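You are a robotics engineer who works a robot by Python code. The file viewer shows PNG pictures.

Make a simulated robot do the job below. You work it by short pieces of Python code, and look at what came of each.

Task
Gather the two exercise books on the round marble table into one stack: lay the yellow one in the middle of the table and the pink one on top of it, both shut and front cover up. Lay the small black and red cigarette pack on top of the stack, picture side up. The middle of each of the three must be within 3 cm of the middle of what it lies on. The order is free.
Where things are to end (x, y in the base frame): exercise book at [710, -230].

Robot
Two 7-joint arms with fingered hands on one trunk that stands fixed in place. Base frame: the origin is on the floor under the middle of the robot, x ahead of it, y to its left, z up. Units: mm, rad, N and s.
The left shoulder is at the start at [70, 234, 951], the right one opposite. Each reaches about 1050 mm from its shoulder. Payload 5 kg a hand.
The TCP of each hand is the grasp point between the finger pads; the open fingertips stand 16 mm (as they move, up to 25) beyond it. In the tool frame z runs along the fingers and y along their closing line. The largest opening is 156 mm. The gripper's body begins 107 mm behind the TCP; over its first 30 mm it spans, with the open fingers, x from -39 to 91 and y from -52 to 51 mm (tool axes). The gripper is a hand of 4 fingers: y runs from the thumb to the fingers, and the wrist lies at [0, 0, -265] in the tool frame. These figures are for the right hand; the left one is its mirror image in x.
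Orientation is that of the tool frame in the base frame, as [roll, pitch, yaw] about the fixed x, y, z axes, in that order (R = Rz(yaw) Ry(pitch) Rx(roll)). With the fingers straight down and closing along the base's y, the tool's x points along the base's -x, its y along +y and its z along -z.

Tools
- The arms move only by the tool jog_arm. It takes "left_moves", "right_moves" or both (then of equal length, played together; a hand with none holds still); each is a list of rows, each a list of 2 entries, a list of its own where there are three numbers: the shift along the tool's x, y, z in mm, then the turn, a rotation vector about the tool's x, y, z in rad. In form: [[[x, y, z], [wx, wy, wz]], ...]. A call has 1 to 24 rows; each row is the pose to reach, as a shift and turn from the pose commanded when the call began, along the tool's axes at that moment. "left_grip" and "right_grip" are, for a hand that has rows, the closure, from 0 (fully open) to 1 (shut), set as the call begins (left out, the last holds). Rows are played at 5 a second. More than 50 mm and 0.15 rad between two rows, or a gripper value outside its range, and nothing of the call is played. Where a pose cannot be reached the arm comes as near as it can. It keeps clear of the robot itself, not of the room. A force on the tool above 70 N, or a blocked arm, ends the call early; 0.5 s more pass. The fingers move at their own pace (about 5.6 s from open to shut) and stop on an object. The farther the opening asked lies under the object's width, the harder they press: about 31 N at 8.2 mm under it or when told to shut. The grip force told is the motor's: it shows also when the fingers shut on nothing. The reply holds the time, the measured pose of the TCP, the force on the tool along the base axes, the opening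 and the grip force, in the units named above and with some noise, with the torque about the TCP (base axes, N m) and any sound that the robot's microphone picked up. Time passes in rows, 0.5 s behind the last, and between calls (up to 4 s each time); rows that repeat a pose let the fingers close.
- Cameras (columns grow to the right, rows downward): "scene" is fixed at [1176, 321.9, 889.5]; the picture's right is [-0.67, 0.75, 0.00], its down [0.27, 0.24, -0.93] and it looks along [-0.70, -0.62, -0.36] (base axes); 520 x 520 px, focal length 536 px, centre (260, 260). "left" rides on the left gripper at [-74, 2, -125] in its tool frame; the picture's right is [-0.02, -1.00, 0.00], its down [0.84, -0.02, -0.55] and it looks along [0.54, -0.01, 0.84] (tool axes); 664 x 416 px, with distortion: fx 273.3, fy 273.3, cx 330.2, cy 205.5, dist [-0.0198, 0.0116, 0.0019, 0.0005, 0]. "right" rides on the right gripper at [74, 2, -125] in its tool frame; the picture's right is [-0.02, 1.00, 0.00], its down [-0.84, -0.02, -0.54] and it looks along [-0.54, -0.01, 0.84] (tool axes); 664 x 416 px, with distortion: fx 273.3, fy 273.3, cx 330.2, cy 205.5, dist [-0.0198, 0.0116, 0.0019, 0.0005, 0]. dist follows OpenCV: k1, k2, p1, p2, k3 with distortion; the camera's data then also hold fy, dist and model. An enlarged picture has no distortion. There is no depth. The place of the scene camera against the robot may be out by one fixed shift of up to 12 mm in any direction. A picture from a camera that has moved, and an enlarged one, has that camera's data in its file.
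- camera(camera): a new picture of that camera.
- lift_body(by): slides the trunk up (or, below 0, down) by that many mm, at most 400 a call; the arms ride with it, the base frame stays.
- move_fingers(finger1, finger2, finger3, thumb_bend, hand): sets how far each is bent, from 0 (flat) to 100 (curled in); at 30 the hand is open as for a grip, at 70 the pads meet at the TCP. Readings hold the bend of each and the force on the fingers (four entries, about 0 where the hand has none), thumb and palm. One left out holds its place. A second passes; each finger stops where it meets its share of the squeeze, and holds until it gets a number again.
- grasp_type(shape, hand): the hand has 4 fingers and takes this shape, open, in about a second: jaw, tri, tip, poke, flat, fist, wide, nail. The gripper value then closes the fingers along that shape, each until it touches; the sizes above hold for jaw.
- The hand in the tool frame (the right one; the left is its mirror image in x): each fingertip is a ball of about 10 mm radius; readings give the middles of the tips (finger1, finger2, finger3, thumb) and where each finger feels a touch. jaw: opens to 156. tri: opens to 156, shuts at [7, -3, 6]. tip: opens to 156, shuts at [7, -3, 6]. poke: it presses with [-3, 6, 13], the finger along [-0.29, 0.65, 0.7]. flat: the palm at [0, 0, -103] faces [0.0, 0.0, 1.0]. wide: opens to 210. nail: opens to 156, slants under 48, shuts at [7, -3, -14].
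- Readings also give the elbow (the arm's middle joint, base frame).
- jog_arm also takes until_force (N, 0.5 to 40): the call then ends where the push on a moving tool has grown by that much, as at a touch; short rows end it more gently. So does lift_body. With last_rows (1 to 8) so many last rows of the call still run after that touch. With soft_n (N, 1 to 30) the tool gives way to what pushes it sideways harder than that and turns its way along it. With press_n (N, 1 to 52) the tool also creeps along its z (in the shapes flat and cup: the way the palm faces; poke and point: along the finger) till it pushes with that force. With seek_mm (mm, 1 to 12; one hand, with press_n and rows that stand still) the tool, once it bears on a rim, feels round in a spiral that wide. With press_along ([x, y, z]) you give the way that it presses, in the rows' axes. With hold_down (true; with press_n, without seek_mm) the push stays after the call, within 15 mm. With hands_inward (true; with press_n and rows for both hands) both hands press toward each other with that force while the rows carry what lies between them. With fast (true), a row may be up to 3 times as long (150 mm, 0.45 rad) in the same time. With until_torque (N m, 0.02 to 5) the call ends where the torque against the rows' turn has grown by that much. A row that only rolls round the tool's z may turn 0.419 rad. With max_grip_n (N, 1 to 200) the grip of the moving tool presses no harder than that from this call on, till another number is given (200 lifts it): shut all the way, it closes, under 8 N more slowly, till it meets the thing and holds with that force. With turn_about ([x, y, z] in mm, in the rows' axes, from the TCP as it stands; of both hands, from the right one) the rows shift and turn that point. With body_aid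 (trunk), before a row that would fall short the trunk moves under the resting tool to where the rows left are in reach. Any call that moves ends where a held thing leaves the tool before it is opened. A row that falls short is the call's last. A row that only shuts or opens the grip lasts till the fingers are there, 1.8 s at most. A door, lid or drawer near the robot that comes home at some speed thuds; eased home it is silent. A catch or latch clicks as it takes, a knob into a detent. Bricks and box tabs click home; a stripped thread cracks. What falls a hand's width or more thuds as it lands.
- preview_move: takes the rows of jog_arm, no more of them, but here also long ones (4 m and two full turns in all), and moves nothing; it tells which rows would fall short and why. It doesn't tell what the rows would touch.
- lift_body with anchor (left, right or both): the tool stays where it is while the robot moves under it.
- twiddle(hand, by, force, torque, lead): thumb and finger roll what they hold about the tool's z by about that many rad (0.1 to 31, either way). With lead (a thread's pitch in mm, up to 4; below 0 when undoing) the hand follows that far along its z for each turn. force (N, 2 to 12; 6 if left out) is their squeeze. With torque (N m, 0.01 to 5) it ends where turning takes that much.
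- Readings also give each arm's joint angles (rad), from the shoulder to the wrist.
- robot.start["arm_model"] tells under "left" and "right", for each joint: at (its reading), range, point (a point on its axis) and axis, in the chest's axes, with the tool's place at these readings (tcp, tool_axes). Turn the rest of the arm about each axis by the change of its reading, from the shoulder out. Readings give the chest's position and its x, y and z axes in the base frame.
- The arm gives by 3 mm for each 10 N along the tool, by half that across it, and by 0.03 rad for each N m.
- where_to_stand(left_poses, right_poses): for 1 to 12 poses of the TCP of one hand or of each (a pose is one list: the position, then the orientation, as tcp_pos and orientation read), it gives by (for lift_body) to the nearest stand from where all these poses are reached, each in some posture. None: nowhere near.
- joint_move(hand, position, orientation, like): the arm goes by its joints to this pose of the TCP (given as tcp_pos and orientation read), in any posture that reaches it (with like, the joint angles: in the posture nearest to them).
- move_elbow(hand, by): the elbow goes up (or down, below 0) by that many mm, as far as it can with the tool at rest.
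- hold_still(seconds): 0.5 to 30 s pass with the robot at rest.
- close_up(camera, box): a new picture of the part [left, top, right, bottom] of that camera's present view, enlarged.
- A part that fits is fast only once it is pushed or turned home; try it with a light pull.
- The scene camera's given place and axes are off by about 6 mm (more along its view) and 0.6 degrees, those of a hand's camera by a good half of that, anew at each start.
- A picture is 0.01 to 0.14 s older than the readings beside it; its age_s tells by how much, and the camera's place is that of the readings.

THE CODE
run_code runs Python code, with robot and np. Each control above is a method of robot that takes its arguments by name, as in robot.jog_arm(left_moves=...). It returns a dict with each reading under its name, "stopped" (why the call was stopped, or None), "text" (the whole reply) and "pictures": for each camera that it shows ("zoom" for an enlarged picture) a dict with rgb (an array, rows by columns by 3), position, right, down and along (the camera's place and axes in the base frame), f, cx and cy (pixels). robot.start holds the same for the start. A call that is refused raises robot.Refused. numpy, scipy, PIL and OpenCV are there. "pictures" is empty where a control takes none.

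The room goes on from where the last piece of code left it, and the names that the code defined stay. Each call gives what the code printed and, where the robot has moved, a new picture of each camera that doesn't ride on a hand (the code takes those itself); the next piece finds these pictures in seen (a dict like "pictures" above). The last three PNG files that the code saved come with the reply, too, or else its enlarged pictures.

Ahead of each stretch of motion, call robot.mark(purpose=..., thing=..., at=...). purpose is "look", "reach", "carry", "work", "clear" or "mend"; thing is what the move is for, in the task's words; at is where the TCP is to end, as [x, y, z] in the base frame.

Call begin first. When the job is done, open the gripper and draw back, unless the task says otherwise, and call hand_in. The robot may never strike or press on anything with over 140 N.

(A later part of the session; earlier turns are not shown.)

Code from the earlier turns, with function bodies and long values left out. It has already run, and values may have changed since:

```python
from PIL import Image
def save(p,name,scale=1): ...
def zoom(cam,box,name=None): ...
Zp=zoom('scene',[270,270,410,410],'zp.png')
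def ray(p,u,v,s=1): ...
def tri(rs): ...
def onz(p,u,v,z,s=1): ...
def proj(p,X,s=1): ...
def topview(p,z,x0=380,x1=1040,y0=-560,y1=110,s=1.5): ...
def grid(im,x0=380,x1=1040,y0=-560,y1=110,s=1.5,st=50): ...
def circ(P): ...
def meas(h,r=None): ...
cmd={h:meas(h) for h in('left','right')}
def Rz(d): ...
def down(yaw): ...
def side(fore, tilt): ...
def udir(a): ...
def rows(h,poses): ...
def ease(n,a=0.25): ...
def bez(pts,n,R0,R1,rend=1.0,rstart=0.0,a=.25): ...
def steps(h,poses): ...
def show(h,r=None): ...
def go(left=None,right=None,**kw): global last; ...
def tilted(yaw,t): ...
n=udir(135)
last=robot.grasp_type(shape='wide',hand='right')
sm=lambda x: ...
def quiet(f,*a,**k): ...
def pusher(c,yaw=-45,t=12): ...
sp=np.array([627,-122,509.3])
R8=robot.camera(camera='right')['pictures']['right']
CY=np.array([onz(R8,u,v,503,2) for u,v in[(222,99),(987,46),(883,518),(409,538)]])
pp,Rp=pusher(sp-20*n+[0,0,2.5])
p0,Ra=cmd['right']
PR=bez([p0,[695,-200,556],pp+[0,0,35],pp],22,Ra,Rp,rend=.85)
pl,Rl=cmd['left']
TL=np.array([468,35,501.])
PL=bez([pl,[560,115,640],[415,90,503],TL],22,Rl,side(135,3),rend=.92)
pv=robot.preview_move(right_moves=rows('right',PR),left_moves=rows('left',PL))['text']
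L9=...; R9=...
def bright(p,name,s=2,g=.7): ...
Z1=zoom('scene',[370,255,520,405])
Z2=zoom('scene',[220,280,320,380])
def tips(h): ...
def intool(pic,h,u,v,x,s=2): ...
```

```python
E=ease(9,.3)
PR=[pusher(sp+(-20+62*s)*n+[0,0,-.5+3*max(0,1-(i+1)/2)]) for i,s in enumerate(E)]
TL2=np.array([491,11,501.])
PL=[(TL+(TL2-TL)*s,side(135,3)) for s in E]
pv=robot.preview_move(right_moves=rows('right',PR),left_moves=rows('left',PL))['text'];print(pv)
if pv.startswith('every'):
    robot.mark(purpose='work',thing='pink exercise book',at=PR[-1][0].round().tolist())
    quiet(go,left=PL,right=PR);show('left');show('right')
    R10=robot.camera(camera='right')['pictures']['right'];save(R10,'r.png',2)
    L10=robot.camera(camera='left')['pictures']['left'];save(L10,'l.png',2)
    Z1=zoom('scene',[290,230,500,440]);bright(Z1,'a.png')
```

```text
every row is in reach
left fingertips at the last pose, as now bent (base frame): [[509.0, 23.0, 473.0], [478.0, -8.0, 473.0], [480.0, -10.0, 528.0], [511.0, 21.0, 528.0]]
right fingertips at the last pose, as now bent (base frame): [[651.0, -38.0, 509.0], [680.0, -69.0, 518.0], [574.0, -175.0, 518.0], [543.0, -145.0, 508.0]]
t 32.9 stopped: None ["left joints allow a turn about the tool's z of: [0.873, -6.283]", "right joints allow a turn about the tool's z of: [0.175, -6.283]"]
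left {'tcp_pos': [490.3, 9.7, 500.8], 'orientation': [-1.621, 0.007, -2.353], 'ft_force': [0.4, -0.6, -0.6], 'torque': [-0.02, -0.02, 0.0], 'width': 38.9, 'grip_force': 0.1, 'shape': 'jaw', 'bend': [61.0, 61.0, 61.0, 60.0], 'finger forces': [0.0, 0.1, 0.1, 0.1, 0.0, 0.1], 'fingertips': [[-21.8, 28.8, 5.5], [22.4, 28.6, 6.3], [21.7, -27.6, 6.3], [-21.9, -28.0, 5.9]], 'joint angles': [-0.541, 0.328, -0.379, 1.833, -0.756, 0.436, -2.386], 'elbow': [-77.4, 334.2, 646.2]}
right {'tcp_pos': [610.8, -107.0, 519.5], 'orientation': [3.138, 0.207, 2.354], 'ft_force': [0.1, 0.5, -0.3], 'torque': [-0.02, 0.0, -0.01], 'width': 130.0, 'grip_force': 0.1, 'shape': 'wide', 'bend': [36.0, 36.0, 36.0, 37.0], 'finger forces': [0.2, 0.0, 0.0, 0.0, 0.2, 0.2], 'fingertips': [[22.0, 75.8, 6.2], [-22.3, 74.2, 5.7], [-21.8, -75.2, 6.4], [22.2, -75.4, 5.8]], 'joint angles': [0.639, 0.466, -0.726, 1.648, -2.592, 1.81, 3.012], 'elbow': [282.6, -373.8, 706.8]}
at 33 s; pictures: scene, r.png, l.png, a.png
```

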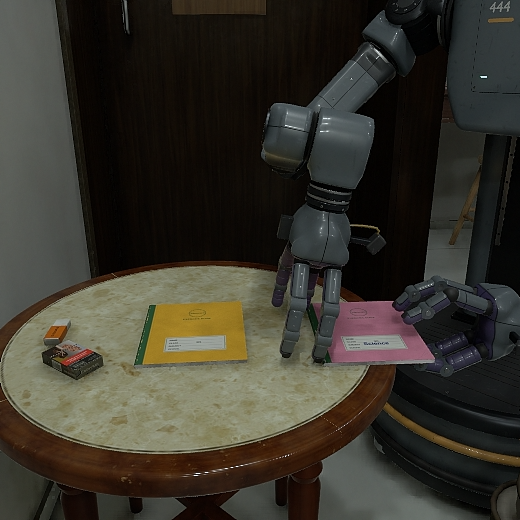

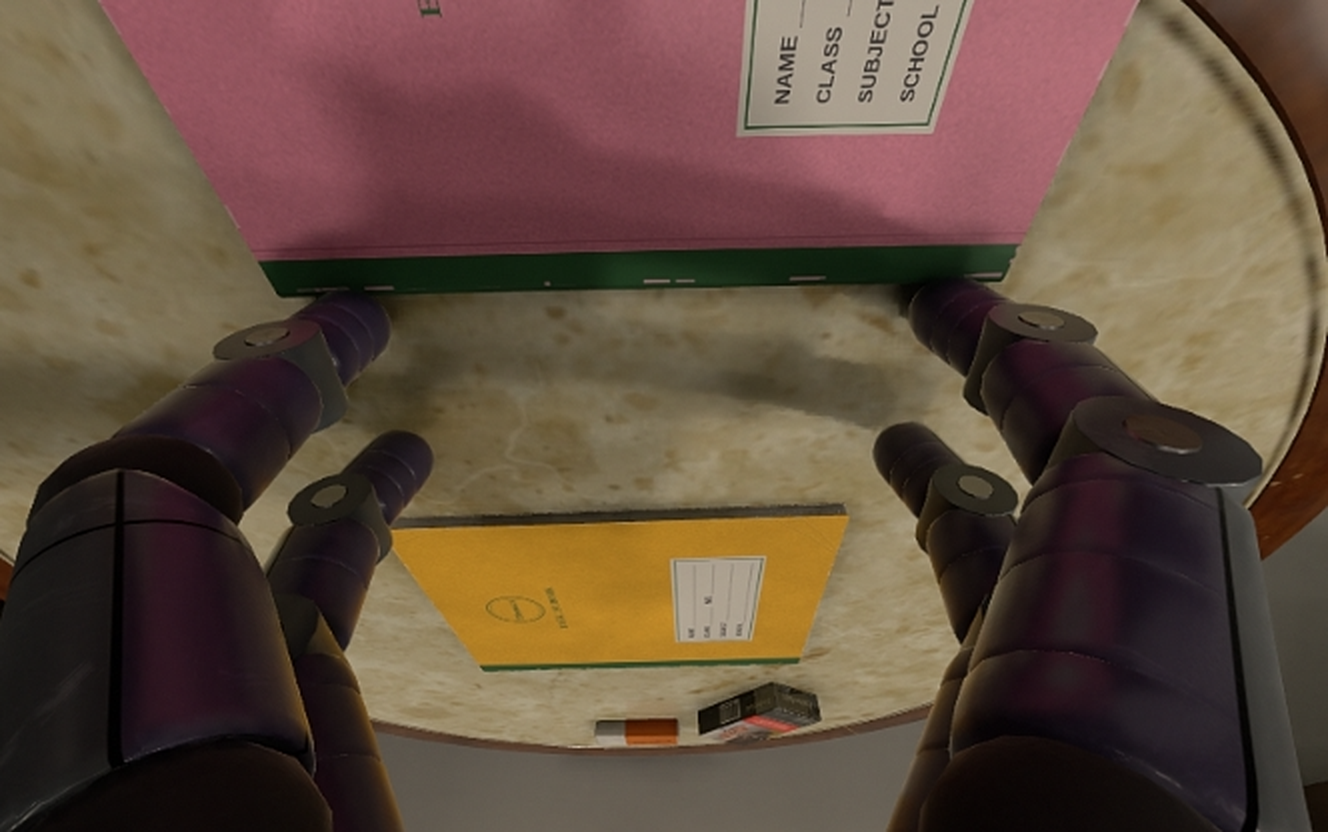

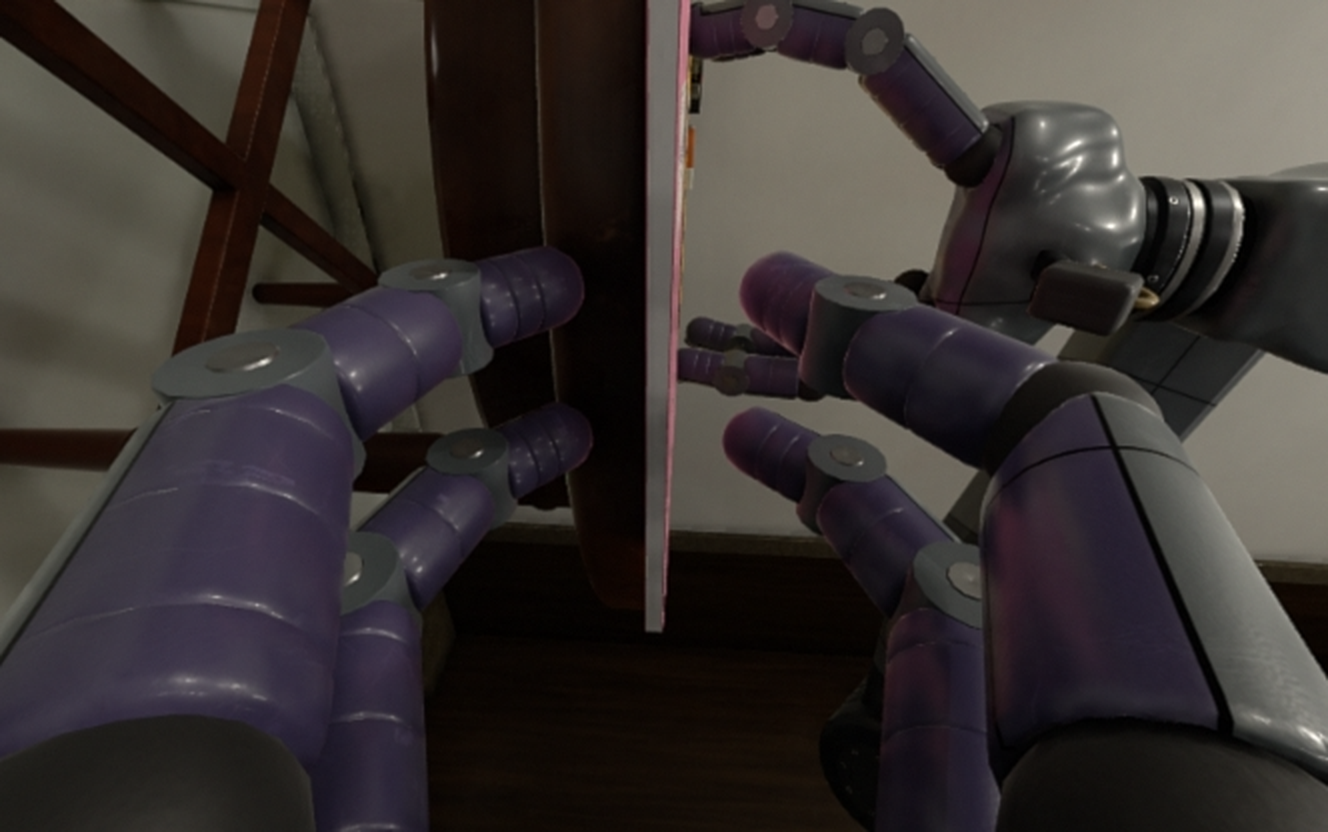

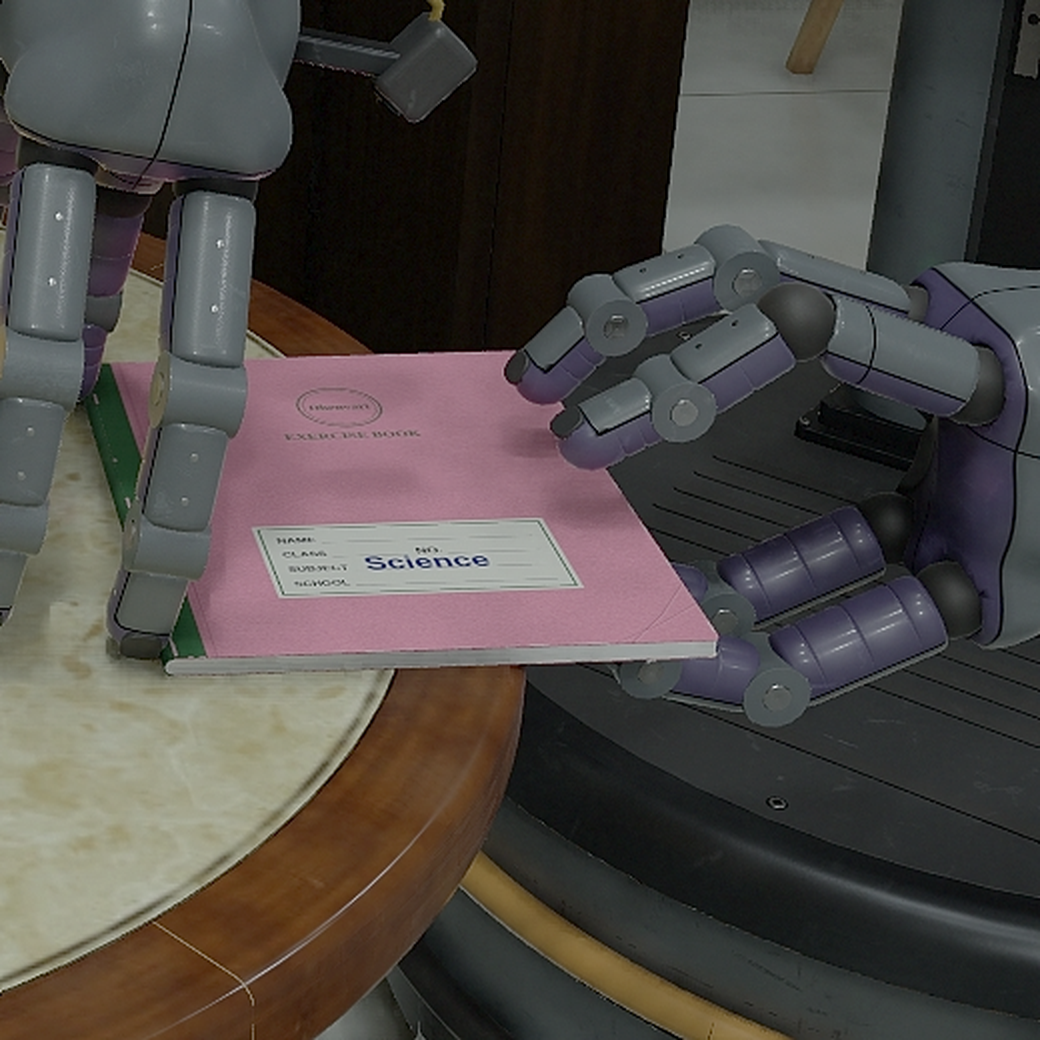

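```python
print('spine',onz(R10,279,297,502,2),onz(R10,1006,281,502,2))
p0,Ra=cmd['right'];T=np.array([848,-295,600.])
PR=bez([p0,p0+[15,-15,100],[760,-260,630],T],14,Ra,tilted(6,22),rstart=.03)
PL=[(np.array([491,11,501.2]),side(135,3))]*len(PR)
print(steps('right',PR))
pv=robot.preview_move(right_moves=rows('right',PR))['text'];print(pv)
if pv.startswith('every'):
    robot.mark(purpose='reach',thing='pink exercise book',at=[491,11,501])
    quiet(go,left=PL,right=PR,left_grip=1.0);show('left');show('right')
    R11=robot.camera(camera='right')['pictures']['right'];save(R11,'r.png',2)
    L11=robot.camera(camera='left')['pictures']['left'];save(L11,'l.png',2)
    Z1=zoom('scene',[290,230,500,440]);bright(Z1,'a.png')
```

```text
spine [ 525.61 -162.66  502.  ] [662.73 -26.9  502.  ]
(np.float64(32.5), 0.088)
every row is in reach
right fingertips at the last pose, as now bent (base frame): [[822.0, -221.0, 585.0], [862.0, -218.0, 602.0], [878.0, -367.0, 602.0], [837.0, -372.0, 585.0]]
t 36.1 stopped: None ["left joints allow a turn about the tool's z of: [0.873, -6.283]", "right joints allow a turn about the tool's z of: [1.571, -4.712]"]
left {'tcp_pos': [491.2, 12.0, 501.5], 'orientation': [-1.621, 0.007, -2.353], 'ft_force': [1.0, 0.3, 0.2], 'torque': [0.01, -0.02, -0.03], 'width': 3.6, 'grip_force': 31.2, 'shape': 'jaw', 'bend': [70.0, 71.0, 71.0, 69.0], 'finger forces': [27.2, 27.5, 26.6, 0.0, 28.0, 0.1], 'fingertips': [[-22.1, 9.3, 5.2], [22.6, 8.9, 4.3], [23.5, -9.2, 4.8], [-22.3, -8.2, 4.8]], 'touch': [[-22.1, 2.6, 5.9], [21.9, 2.8, 4.5], [22.1, -3.1, 4.8], [-22.3, -2.3, 4.6]], 'joint angles': [-0.539, 0.33, -0.379, 1.834, -0.756, 0.435, -2.384], 'elbow': [-77.1, 336.0, 646.8]}
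right {'tcp_pos': [847.0, -294.9, 599.1], 'orientation': [3.14, 0.387, -3.038], 'ft_force': [0.3, -0.8, 0.0], 'torque': [0.01, 0.03, 0.0], 'width': 130.0, 'grip_force': 0.1, 'shape': 'wide', 'bend': [36.0, 36.0, 36.0, 37.0], 'finger forces': [0.1, 0.0, 0.0, 0.0, 0.1, 0.0], 'fingertips': [[22.0, 75.8, 6.2], [-22.3, 74.2, 5.7], [-21.8, -75.2, 6.4], [22.2, -75.4, 5.8]], 'joint angles': [0.97, 0.574, -0.637, 1.018, -2.311, 1.344, 1.609], 'elbow': [338.1, -406.6, 798.0]}
at 36 s; pictures: scene, r.png, l.png, a.png
```

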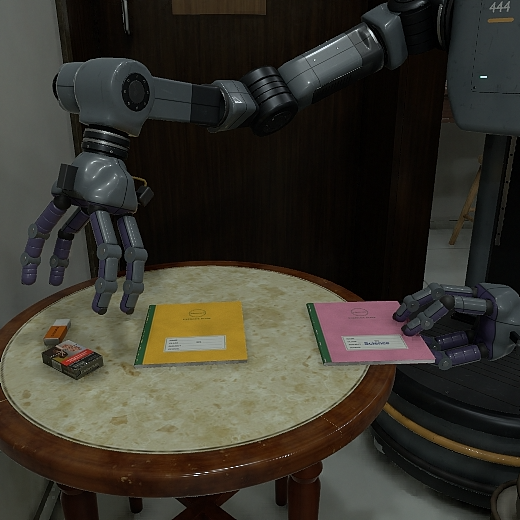

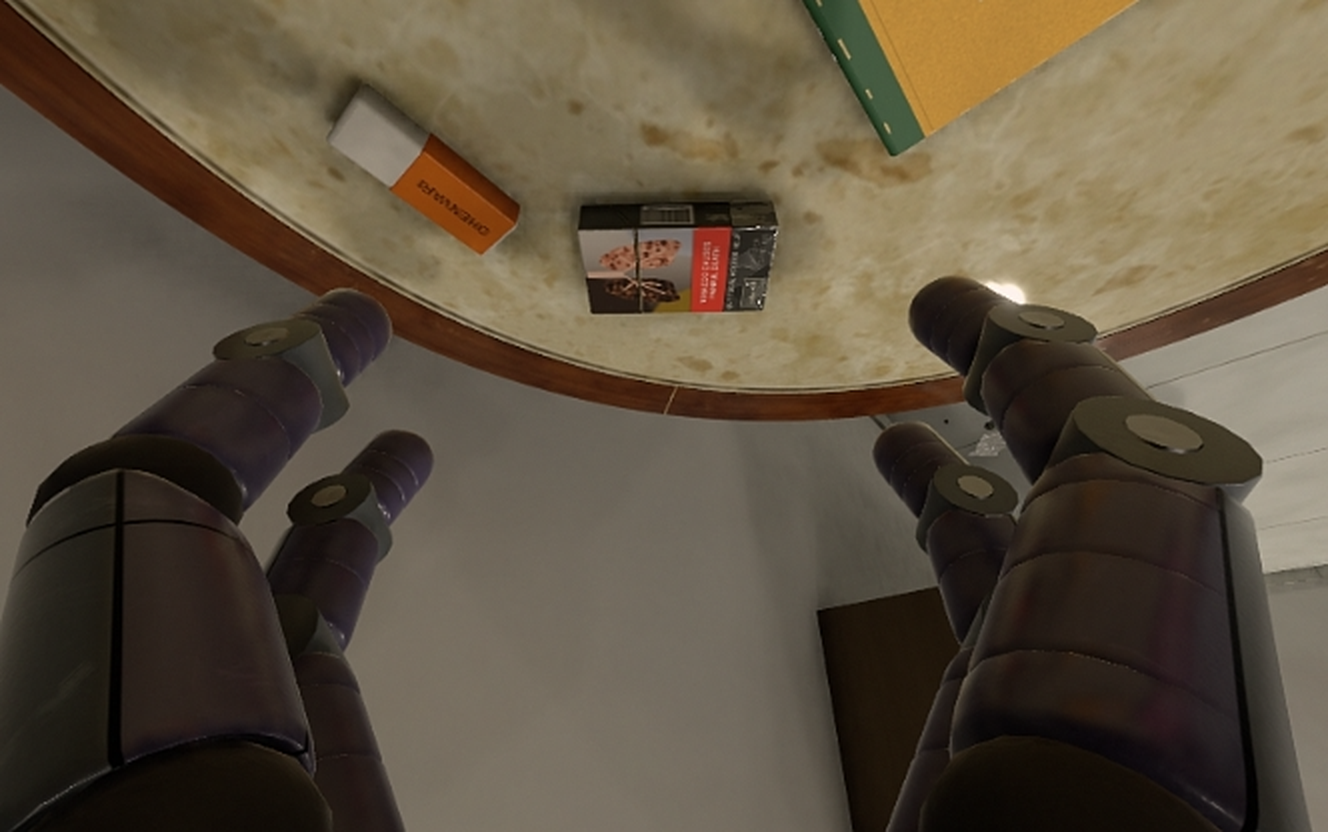

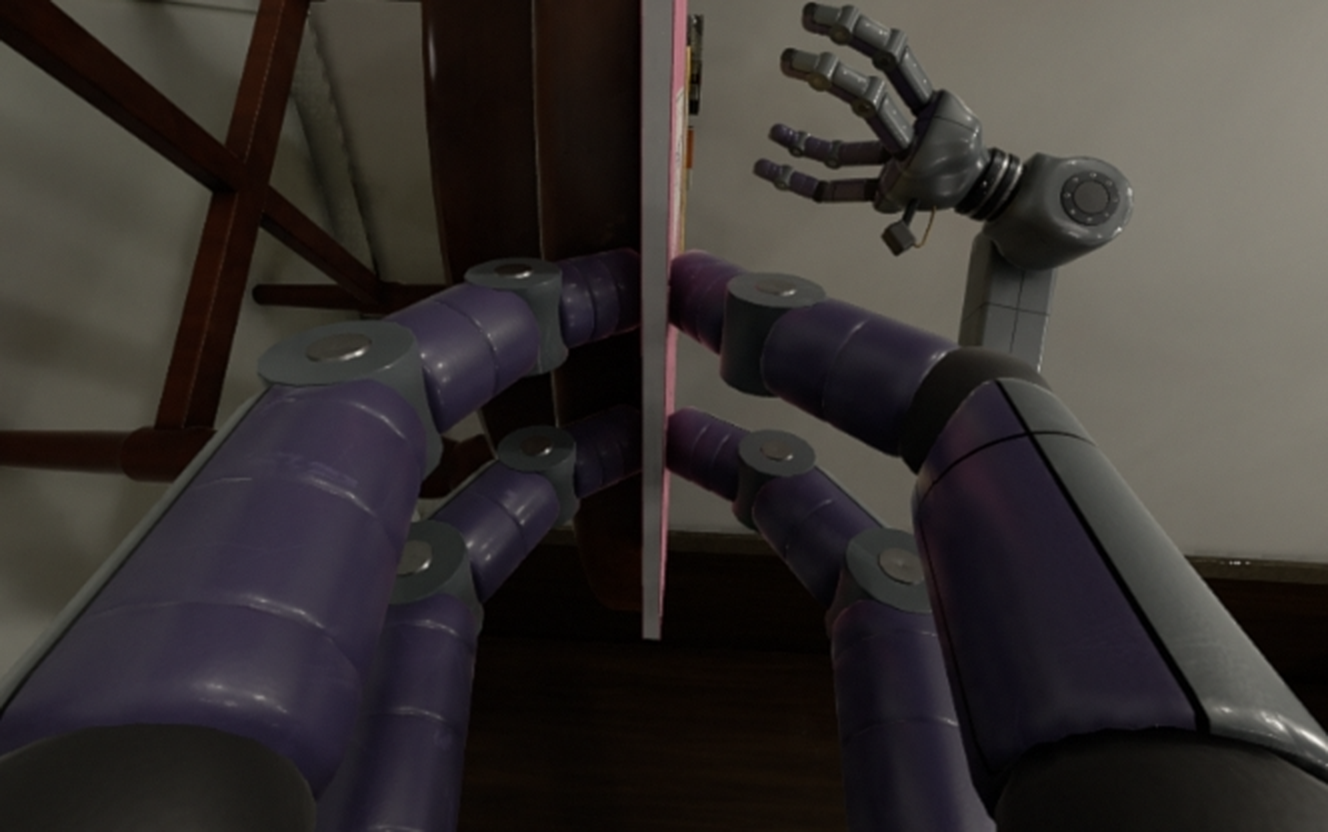

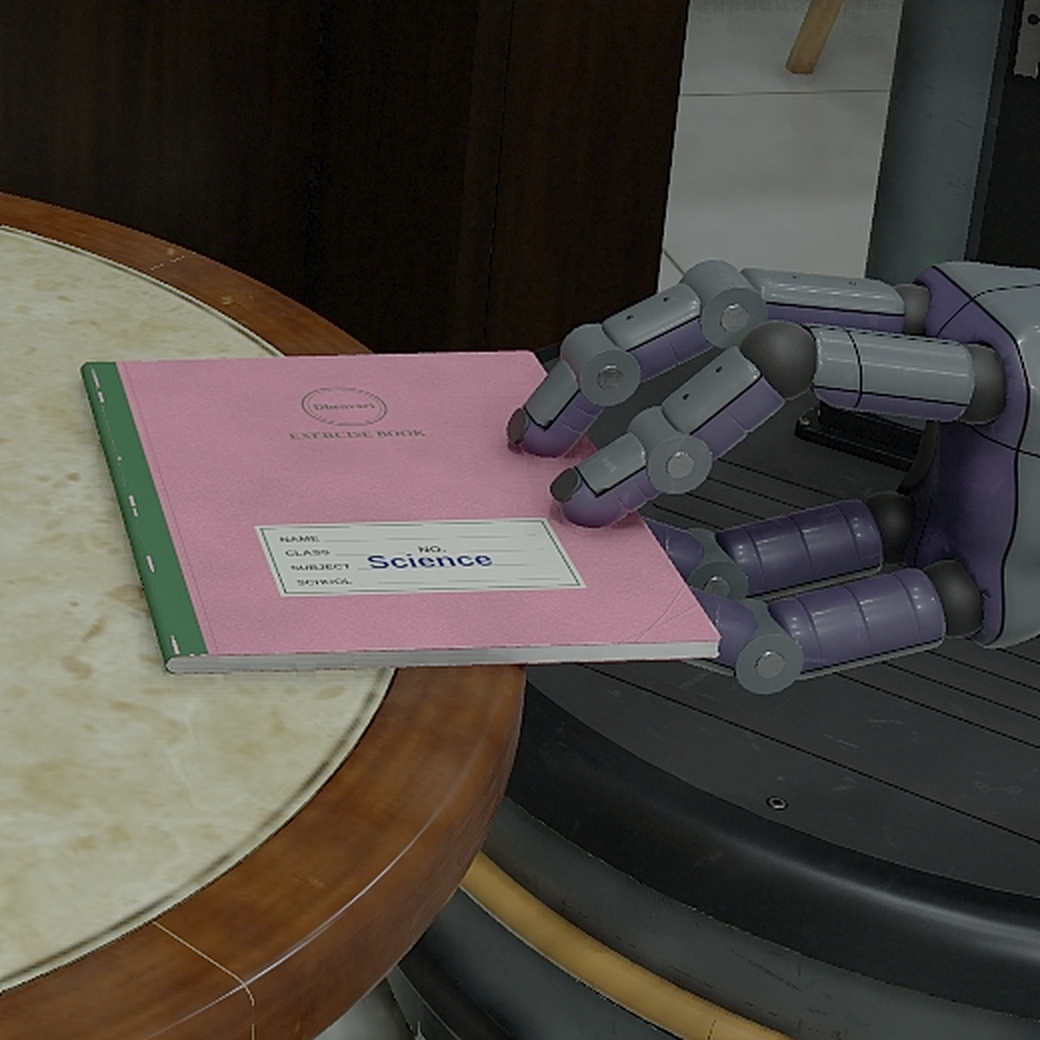

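```python
A0=np.array([onz(Zp,u,v,503.3,2) for u,v in[(155,700),(64,256),(739,233),(987,667)]])
A1=np.array([onz(Z1,u,v,503.3,2) for u,v in[(167,658),(82,364),(533,351),(720,640)]])
print(A0,A0.mean(0),A1,A1.mean(0),(A1-A0).mean(0),(A1-A0).mean(0)@n)
print('tips in R10',intool(R10,'right',347,325,22))
print(proj(Z1,tips('left'),2).T)
print('pink corner in L tool',intool(L11,'left',661,638,94))
Zy2=zoom('scene',[120,260,260,400]);save(Zy2,'a.png',2)
print(R10['position'],R9['position'],proj(R9,[[695,-81.41,512.28],[587.73,-187.97,512.1]],2).T)
print('pack',np.array([onz(R11,u,v,513,2) for u,v in[(578,230),(591,314),(764,310),(779,226)]]),'yellow corner',onz(R11,892,156,502.5,2))
```

```text
[[ 690.54  -56.31  503.3 ]
 [ 562.38 -184.61  503.3 ]
 [ 452.73  -79.36  503.3 ]
 [ 581.45   49.38  503.3 ]] [571.78 -67.72 503.3 ] [[ 658.73  -25.69  503.3 ]
 [ 528.92 -152.51  503.3 ]
 [ 419.85  -45.32  503.3 ]
 [ 550.94   81.48  503.3 ]] [539.61 -35.51 503.3 ] [-32.17  32.21   0.  ] 45.52304459516564
tips in R10 [  22.    749.53 -538.78]
[[593.88 550.12]
 [551.04 478.26]
 [551.1  425.41]
 [598.35 498.33]]
pink corner in L tool [94.   -2.69 -9.02]
[543.4 -35.  627. ] [587.2 -78.5 629.5] [[958.21 297.09]
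 [364.19 311.32]]
pack [[ 862.39 -322.92  513.  ]
 [ 906.42 -318.99  513.  ]
 [ 898.54 -243.11  513.  ]
 [ 855.04 -247.78  513.  ]] yellow corner [ 830.43 -211.77  502.5 ]
at 36 s; pictures: a.png
```

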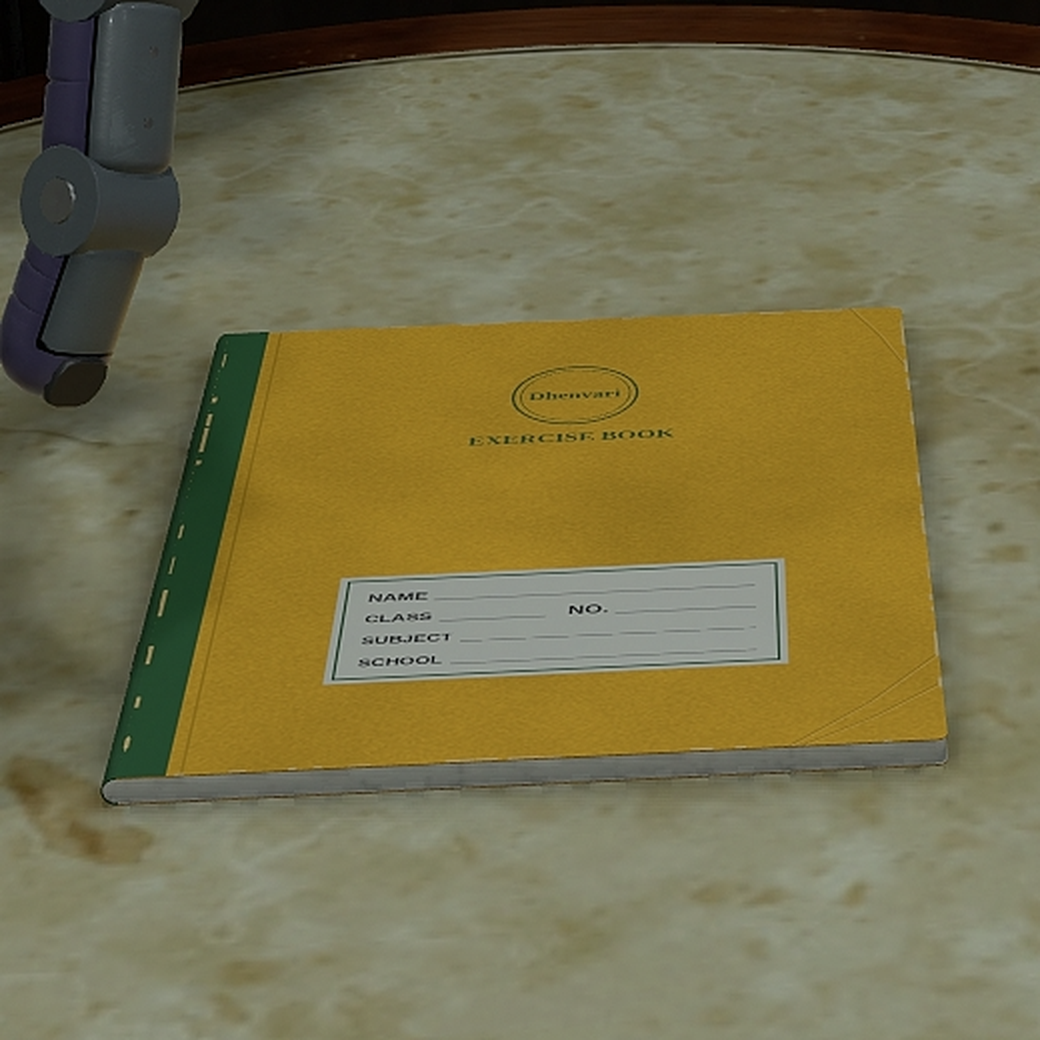

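```python
AY=np.array([onz(Zy2,u,v,503,2) for u,v in[(104,779),(218,335),(902,307),(947,738)]]);print(AY,AY.mean(0))
for A in(AY,A1):
    e=A[2]+A[3]-A[0]-A[1];print(np.degrees(np.arctan2(e[1],e[0])))
Yc=(AY.mean(0)+CY.mean(0))/2;print(Yc)
u=udir(135.6);T=np.r_[(Yc+63*u)[:2],568]
p0,Ra=cmd['left']
PL=bez([p0,p0+[-6,6,105],[560,-65,615],T+35*u+[0,0,25],T],15,Ra,side(135.6,17),rstart=.2)
env=np.array([[0,9,5,10],[0,29,-17,12],[0,45,-52,13],[0,52,-107,0],[0,10,144,0]])
for p,R in PL:
    W=p+R.apply(env[:,:3]);rr=np.hypot(W[:,0]-710,W[:,1]+230)
    print(p.round(),(np.hypot(np.maximum(rr-300,0),np.maximum(W[:,2]-498,0))-env[:,3]).round())
print(steps('left',PL));print(robot.preview_move(left_moves=rows('left',PL+[(T+[0,0,-30],side(135.6,42))]))['text'])
```

```text
[[ 829.92 -210.86  503.  ]
 [ 704.9  -341.64  503.  ]
 [ 594.01 -238.8   503.  ]
 [ 719.67 -107.89  503.  ]] [ 712.13 -224.8   503.  ]
137.0569755375782
135.33246470197167
[ 710.1  -227.99  503.  ]
[491.  11. 505.] [ 11.  32.  67. 135.   0.]
[491.  11. 516.] [ 13.  32.  67. 135.   1.]
[493.   9. 535.] [ 24.  30.  64. 132.  20.]
[501.   0. 559.] [ 42.  33.  55. 122.  44.]
[515. -16. 578.] [ 61.  41.  47. 107.  59.]
[532. -35. 590.] [72. 52. 43. 91. 67.]
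[551. -56. 595.] [78. 59. 47. 77. 69.]
[570. -78. 598.] [80. 62. 50. 68. 67.]
[589. -99. 597.] [79. 62. 51. 68. 63.]
[ 608. -121.  594.] [76. 59. 50. 68. 56.]
[ 626. -142.  589.] [71. 55. 47. 66. 47.]
[ 644. -161.  582.] [64. 49. 41. 62. 37.]
[ 656. -174.  575.] [57. 42. 36. 57. 28.]
[ 663. -182.  570.] [52. 37. 31. 53. 21.]
[ 665. -184.  568.] [50. 35. 29. 52. 18.]
(np.float64(28.7), 0.027)
every row is in reach
left fingertips at the last pose, as now bent (base frame): [[678.0, -167.0, 528.0], [648.0, -198.0, 528.0], [656.0, -207.0, 541.0], [686.0, -175.0, 540.0]]
at 36 s; pictures: scene
```

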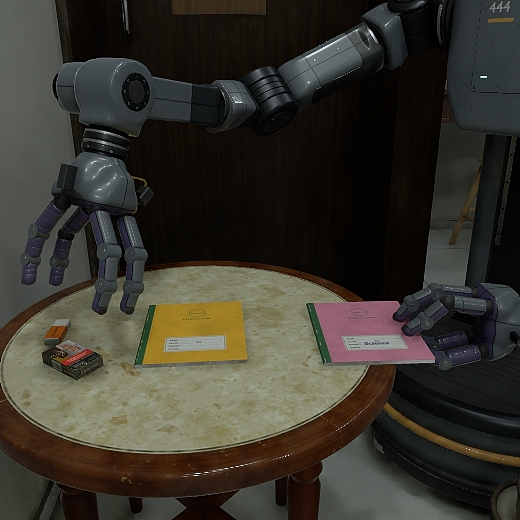

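```python
FD=136.3;u=udir(FD);T=np.r_[(Yc+63*u)[:2],570]
PL=bez([p0,p0+[-6,6,105],[560,-65,615],T+35*u+[0,0,25],T],15,Ra,side(FD,17),rstart=.2)
robot.mark(purpose='carry',thing='pink exercise book',at=[round(T[0]),round(T[1]),552])
quiet(go,left=PL);show('left')
L12=robot.camera(camera='left')['pictures']['left'];save(L12,'l.png',2)
R12=robot.camera(camera='right')['pictures']['right'];save(R12,'r.png',2)
Z1=zoom('scene',[110,200,320,410]);bright(Z1,'a.png')
```

```text
t 39.6 stopped: None ["left joints allow a turn about the tool's z of: [2.443, -2.269]"]
left {'tcp_pos': [662.7, -185.5, 568.4], 'orientation': [-1.866, 0.0, -2.337], 'ft_force': [0.1, 0.1, -1.0], 'torque': [0.03, 0.07, -0.02], 'width': 3.7, 'grip_force': 30.8, 'shape': 'jaw', 'bend': [70.0, 71.0, 71.0, 69.0], 'finger forces': [28.1, 27.8, 27.1, 0.0, 28.0, 0.0], 'fingertips': [[-22.1, 9.3, 5.2], [22.6, 8.9, 4.3], [23.5, -9.2, 4.8], [-22.3, -8.2, 4.8]], 'touch': [[-21.9, 2.5, 5.3], [22.2, 2.7, 4.8], [21.9, -2.2, 5.3], [-22.0, -1.8, 5.3]], 'joint angles': [0.496, 0.403, -1.216, 1.632, -0.414, -0.375, -2.056], 'elbow': [241.1, 341.2, 661.9]}
at 40 s; pictures: scene, l.png, r.png, a.png
```

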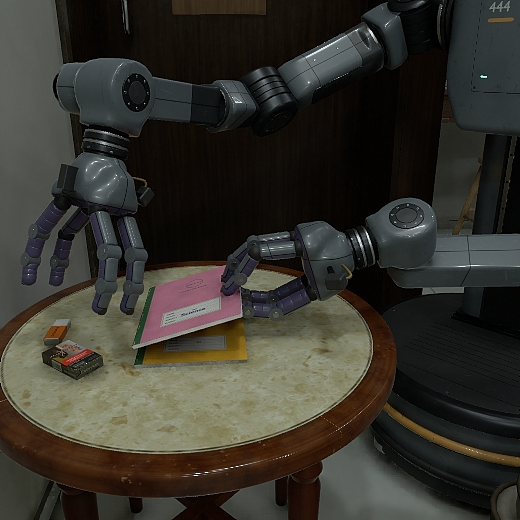

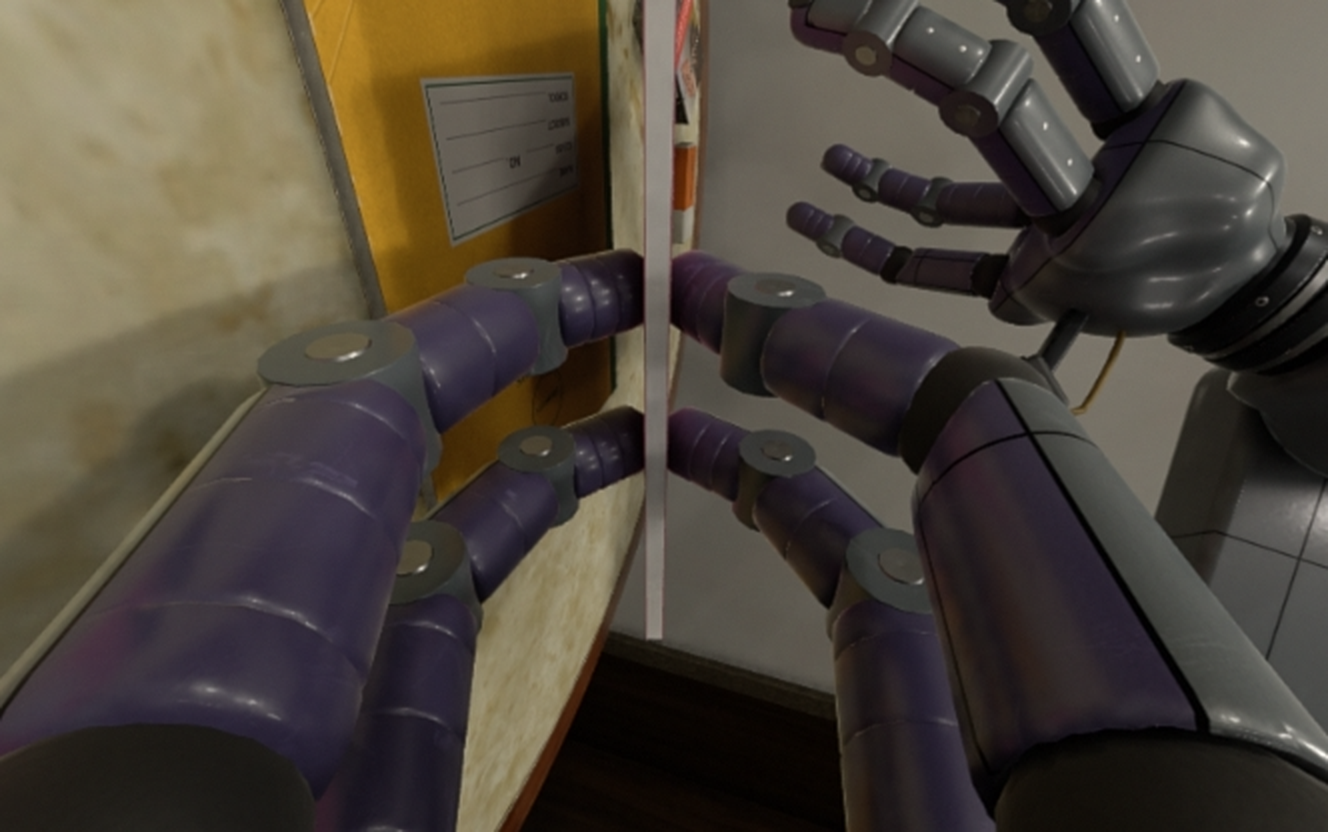

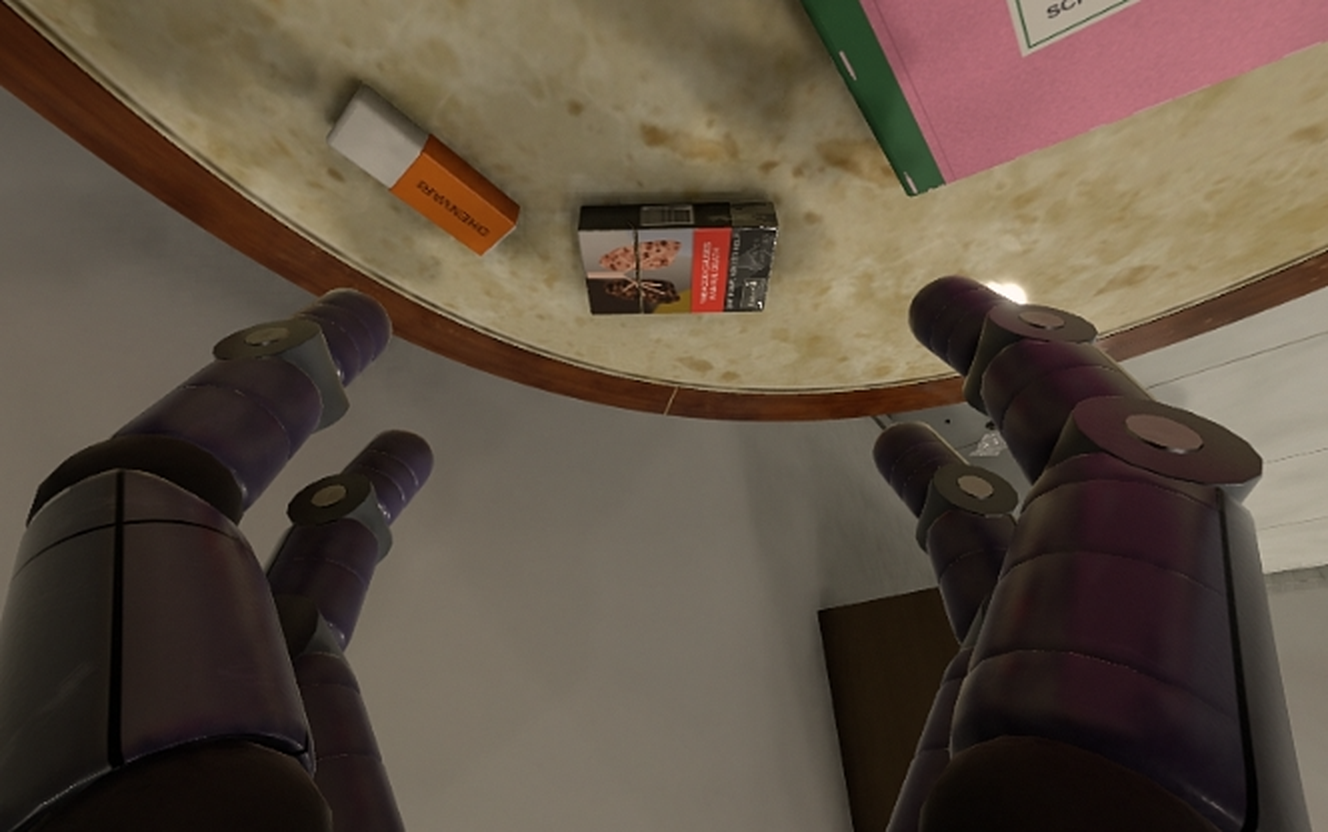

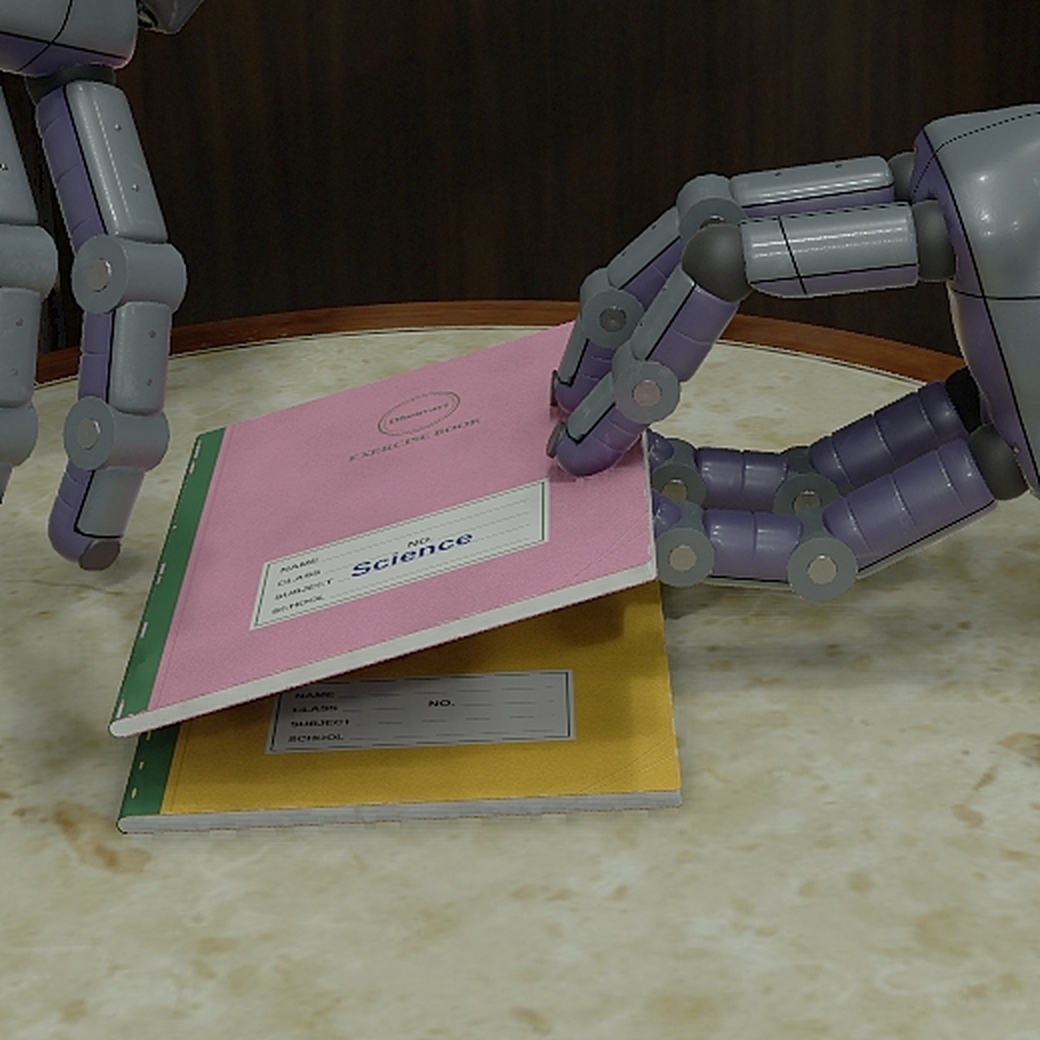

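```python
a,ea=tri([ray(Z1,110,724,2),ray(R12,911,196,2)]);b,eb=tri([ray(Z1,118,820,2),ray(R11,892,156,2)])
v=udir(FD-90);d=a-b;print(a,ea,b,eb,'along u',d@u,'lateral',d@v,'up',d[2])
T2=cmd['left'][0]+(4-d@u)*u-(d@v)*v+[0,0,-(d[2]-5)-1.0];print(T2)
if abs(d@u)<12 and abs(d@v)<10 and 543<T2[2]<556:
    p0=cmd['left'][0]
    quiet(go,left=[(p0+(T2-p0)*np.array([min(1,s*1.5),min(1,s*1.5),s]),side(FD,17)) for s in(.2,.55,.85,1)]);show('left')
    L13=robot.camera(camera='left')['pictures']['left'];save(L13,'l.png',2)
    R13=robot.camera(camera='right')['pictures']['right'];save(R13,'r.png',2)
    Z1=zoom('scene',[110,200,320,410]);bright(Z1,'a.png')
```

```text
[ 828.21 -213.44  529.59] [0.06 0.06] [ 830.4  -211.31  501.97] [0.37 0.37] along u 0.10784437806783516 lateral -3.0602824797474284 up 27.62543441744083
[ 663.86 -179.56  546.37]
t 40.6 stopped: None ["left joints allow a turn about the tool's z of: [2.618, -2.443]"]
left {'tcp_pos': [663.7, -178.6, 547.2], 'orientation': [-1.864, 0.002, -2.337], 'ft_force': [0.0, -0.9, 0.1], 'torque': [0.04, -0.01, 0.0], 'width': 3.7, 'grip_force': 31.0, 'shape': 'jaw', 'bend': [70.0, 71.0, 71.0, 69.0], 'finger forces': [27.8, 28.0, 26.8, 0.0, 28.4, 0.0], 'fingertips': [[-22.1, 9.3, 5.2], [22.6, 8.9, 4.3], [23.5, -9.2, 4.8], [-22.3, -8.2, 4.8]], 'touch': [[-21.5, 3.4, 4.9], [21.8, 3.1, 5.1], [22.1, -2.9, 5.7], [-21.9, -1.9, 5.3]], 'joint angles': [0.447, 0.384, -1.18, 1.578, -0.478, -0.318, -2.04], 'elbow': [229.7, 338.9, 651.8]}
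at 41 s; pictures: scene, l.png, r.png, a.png
```

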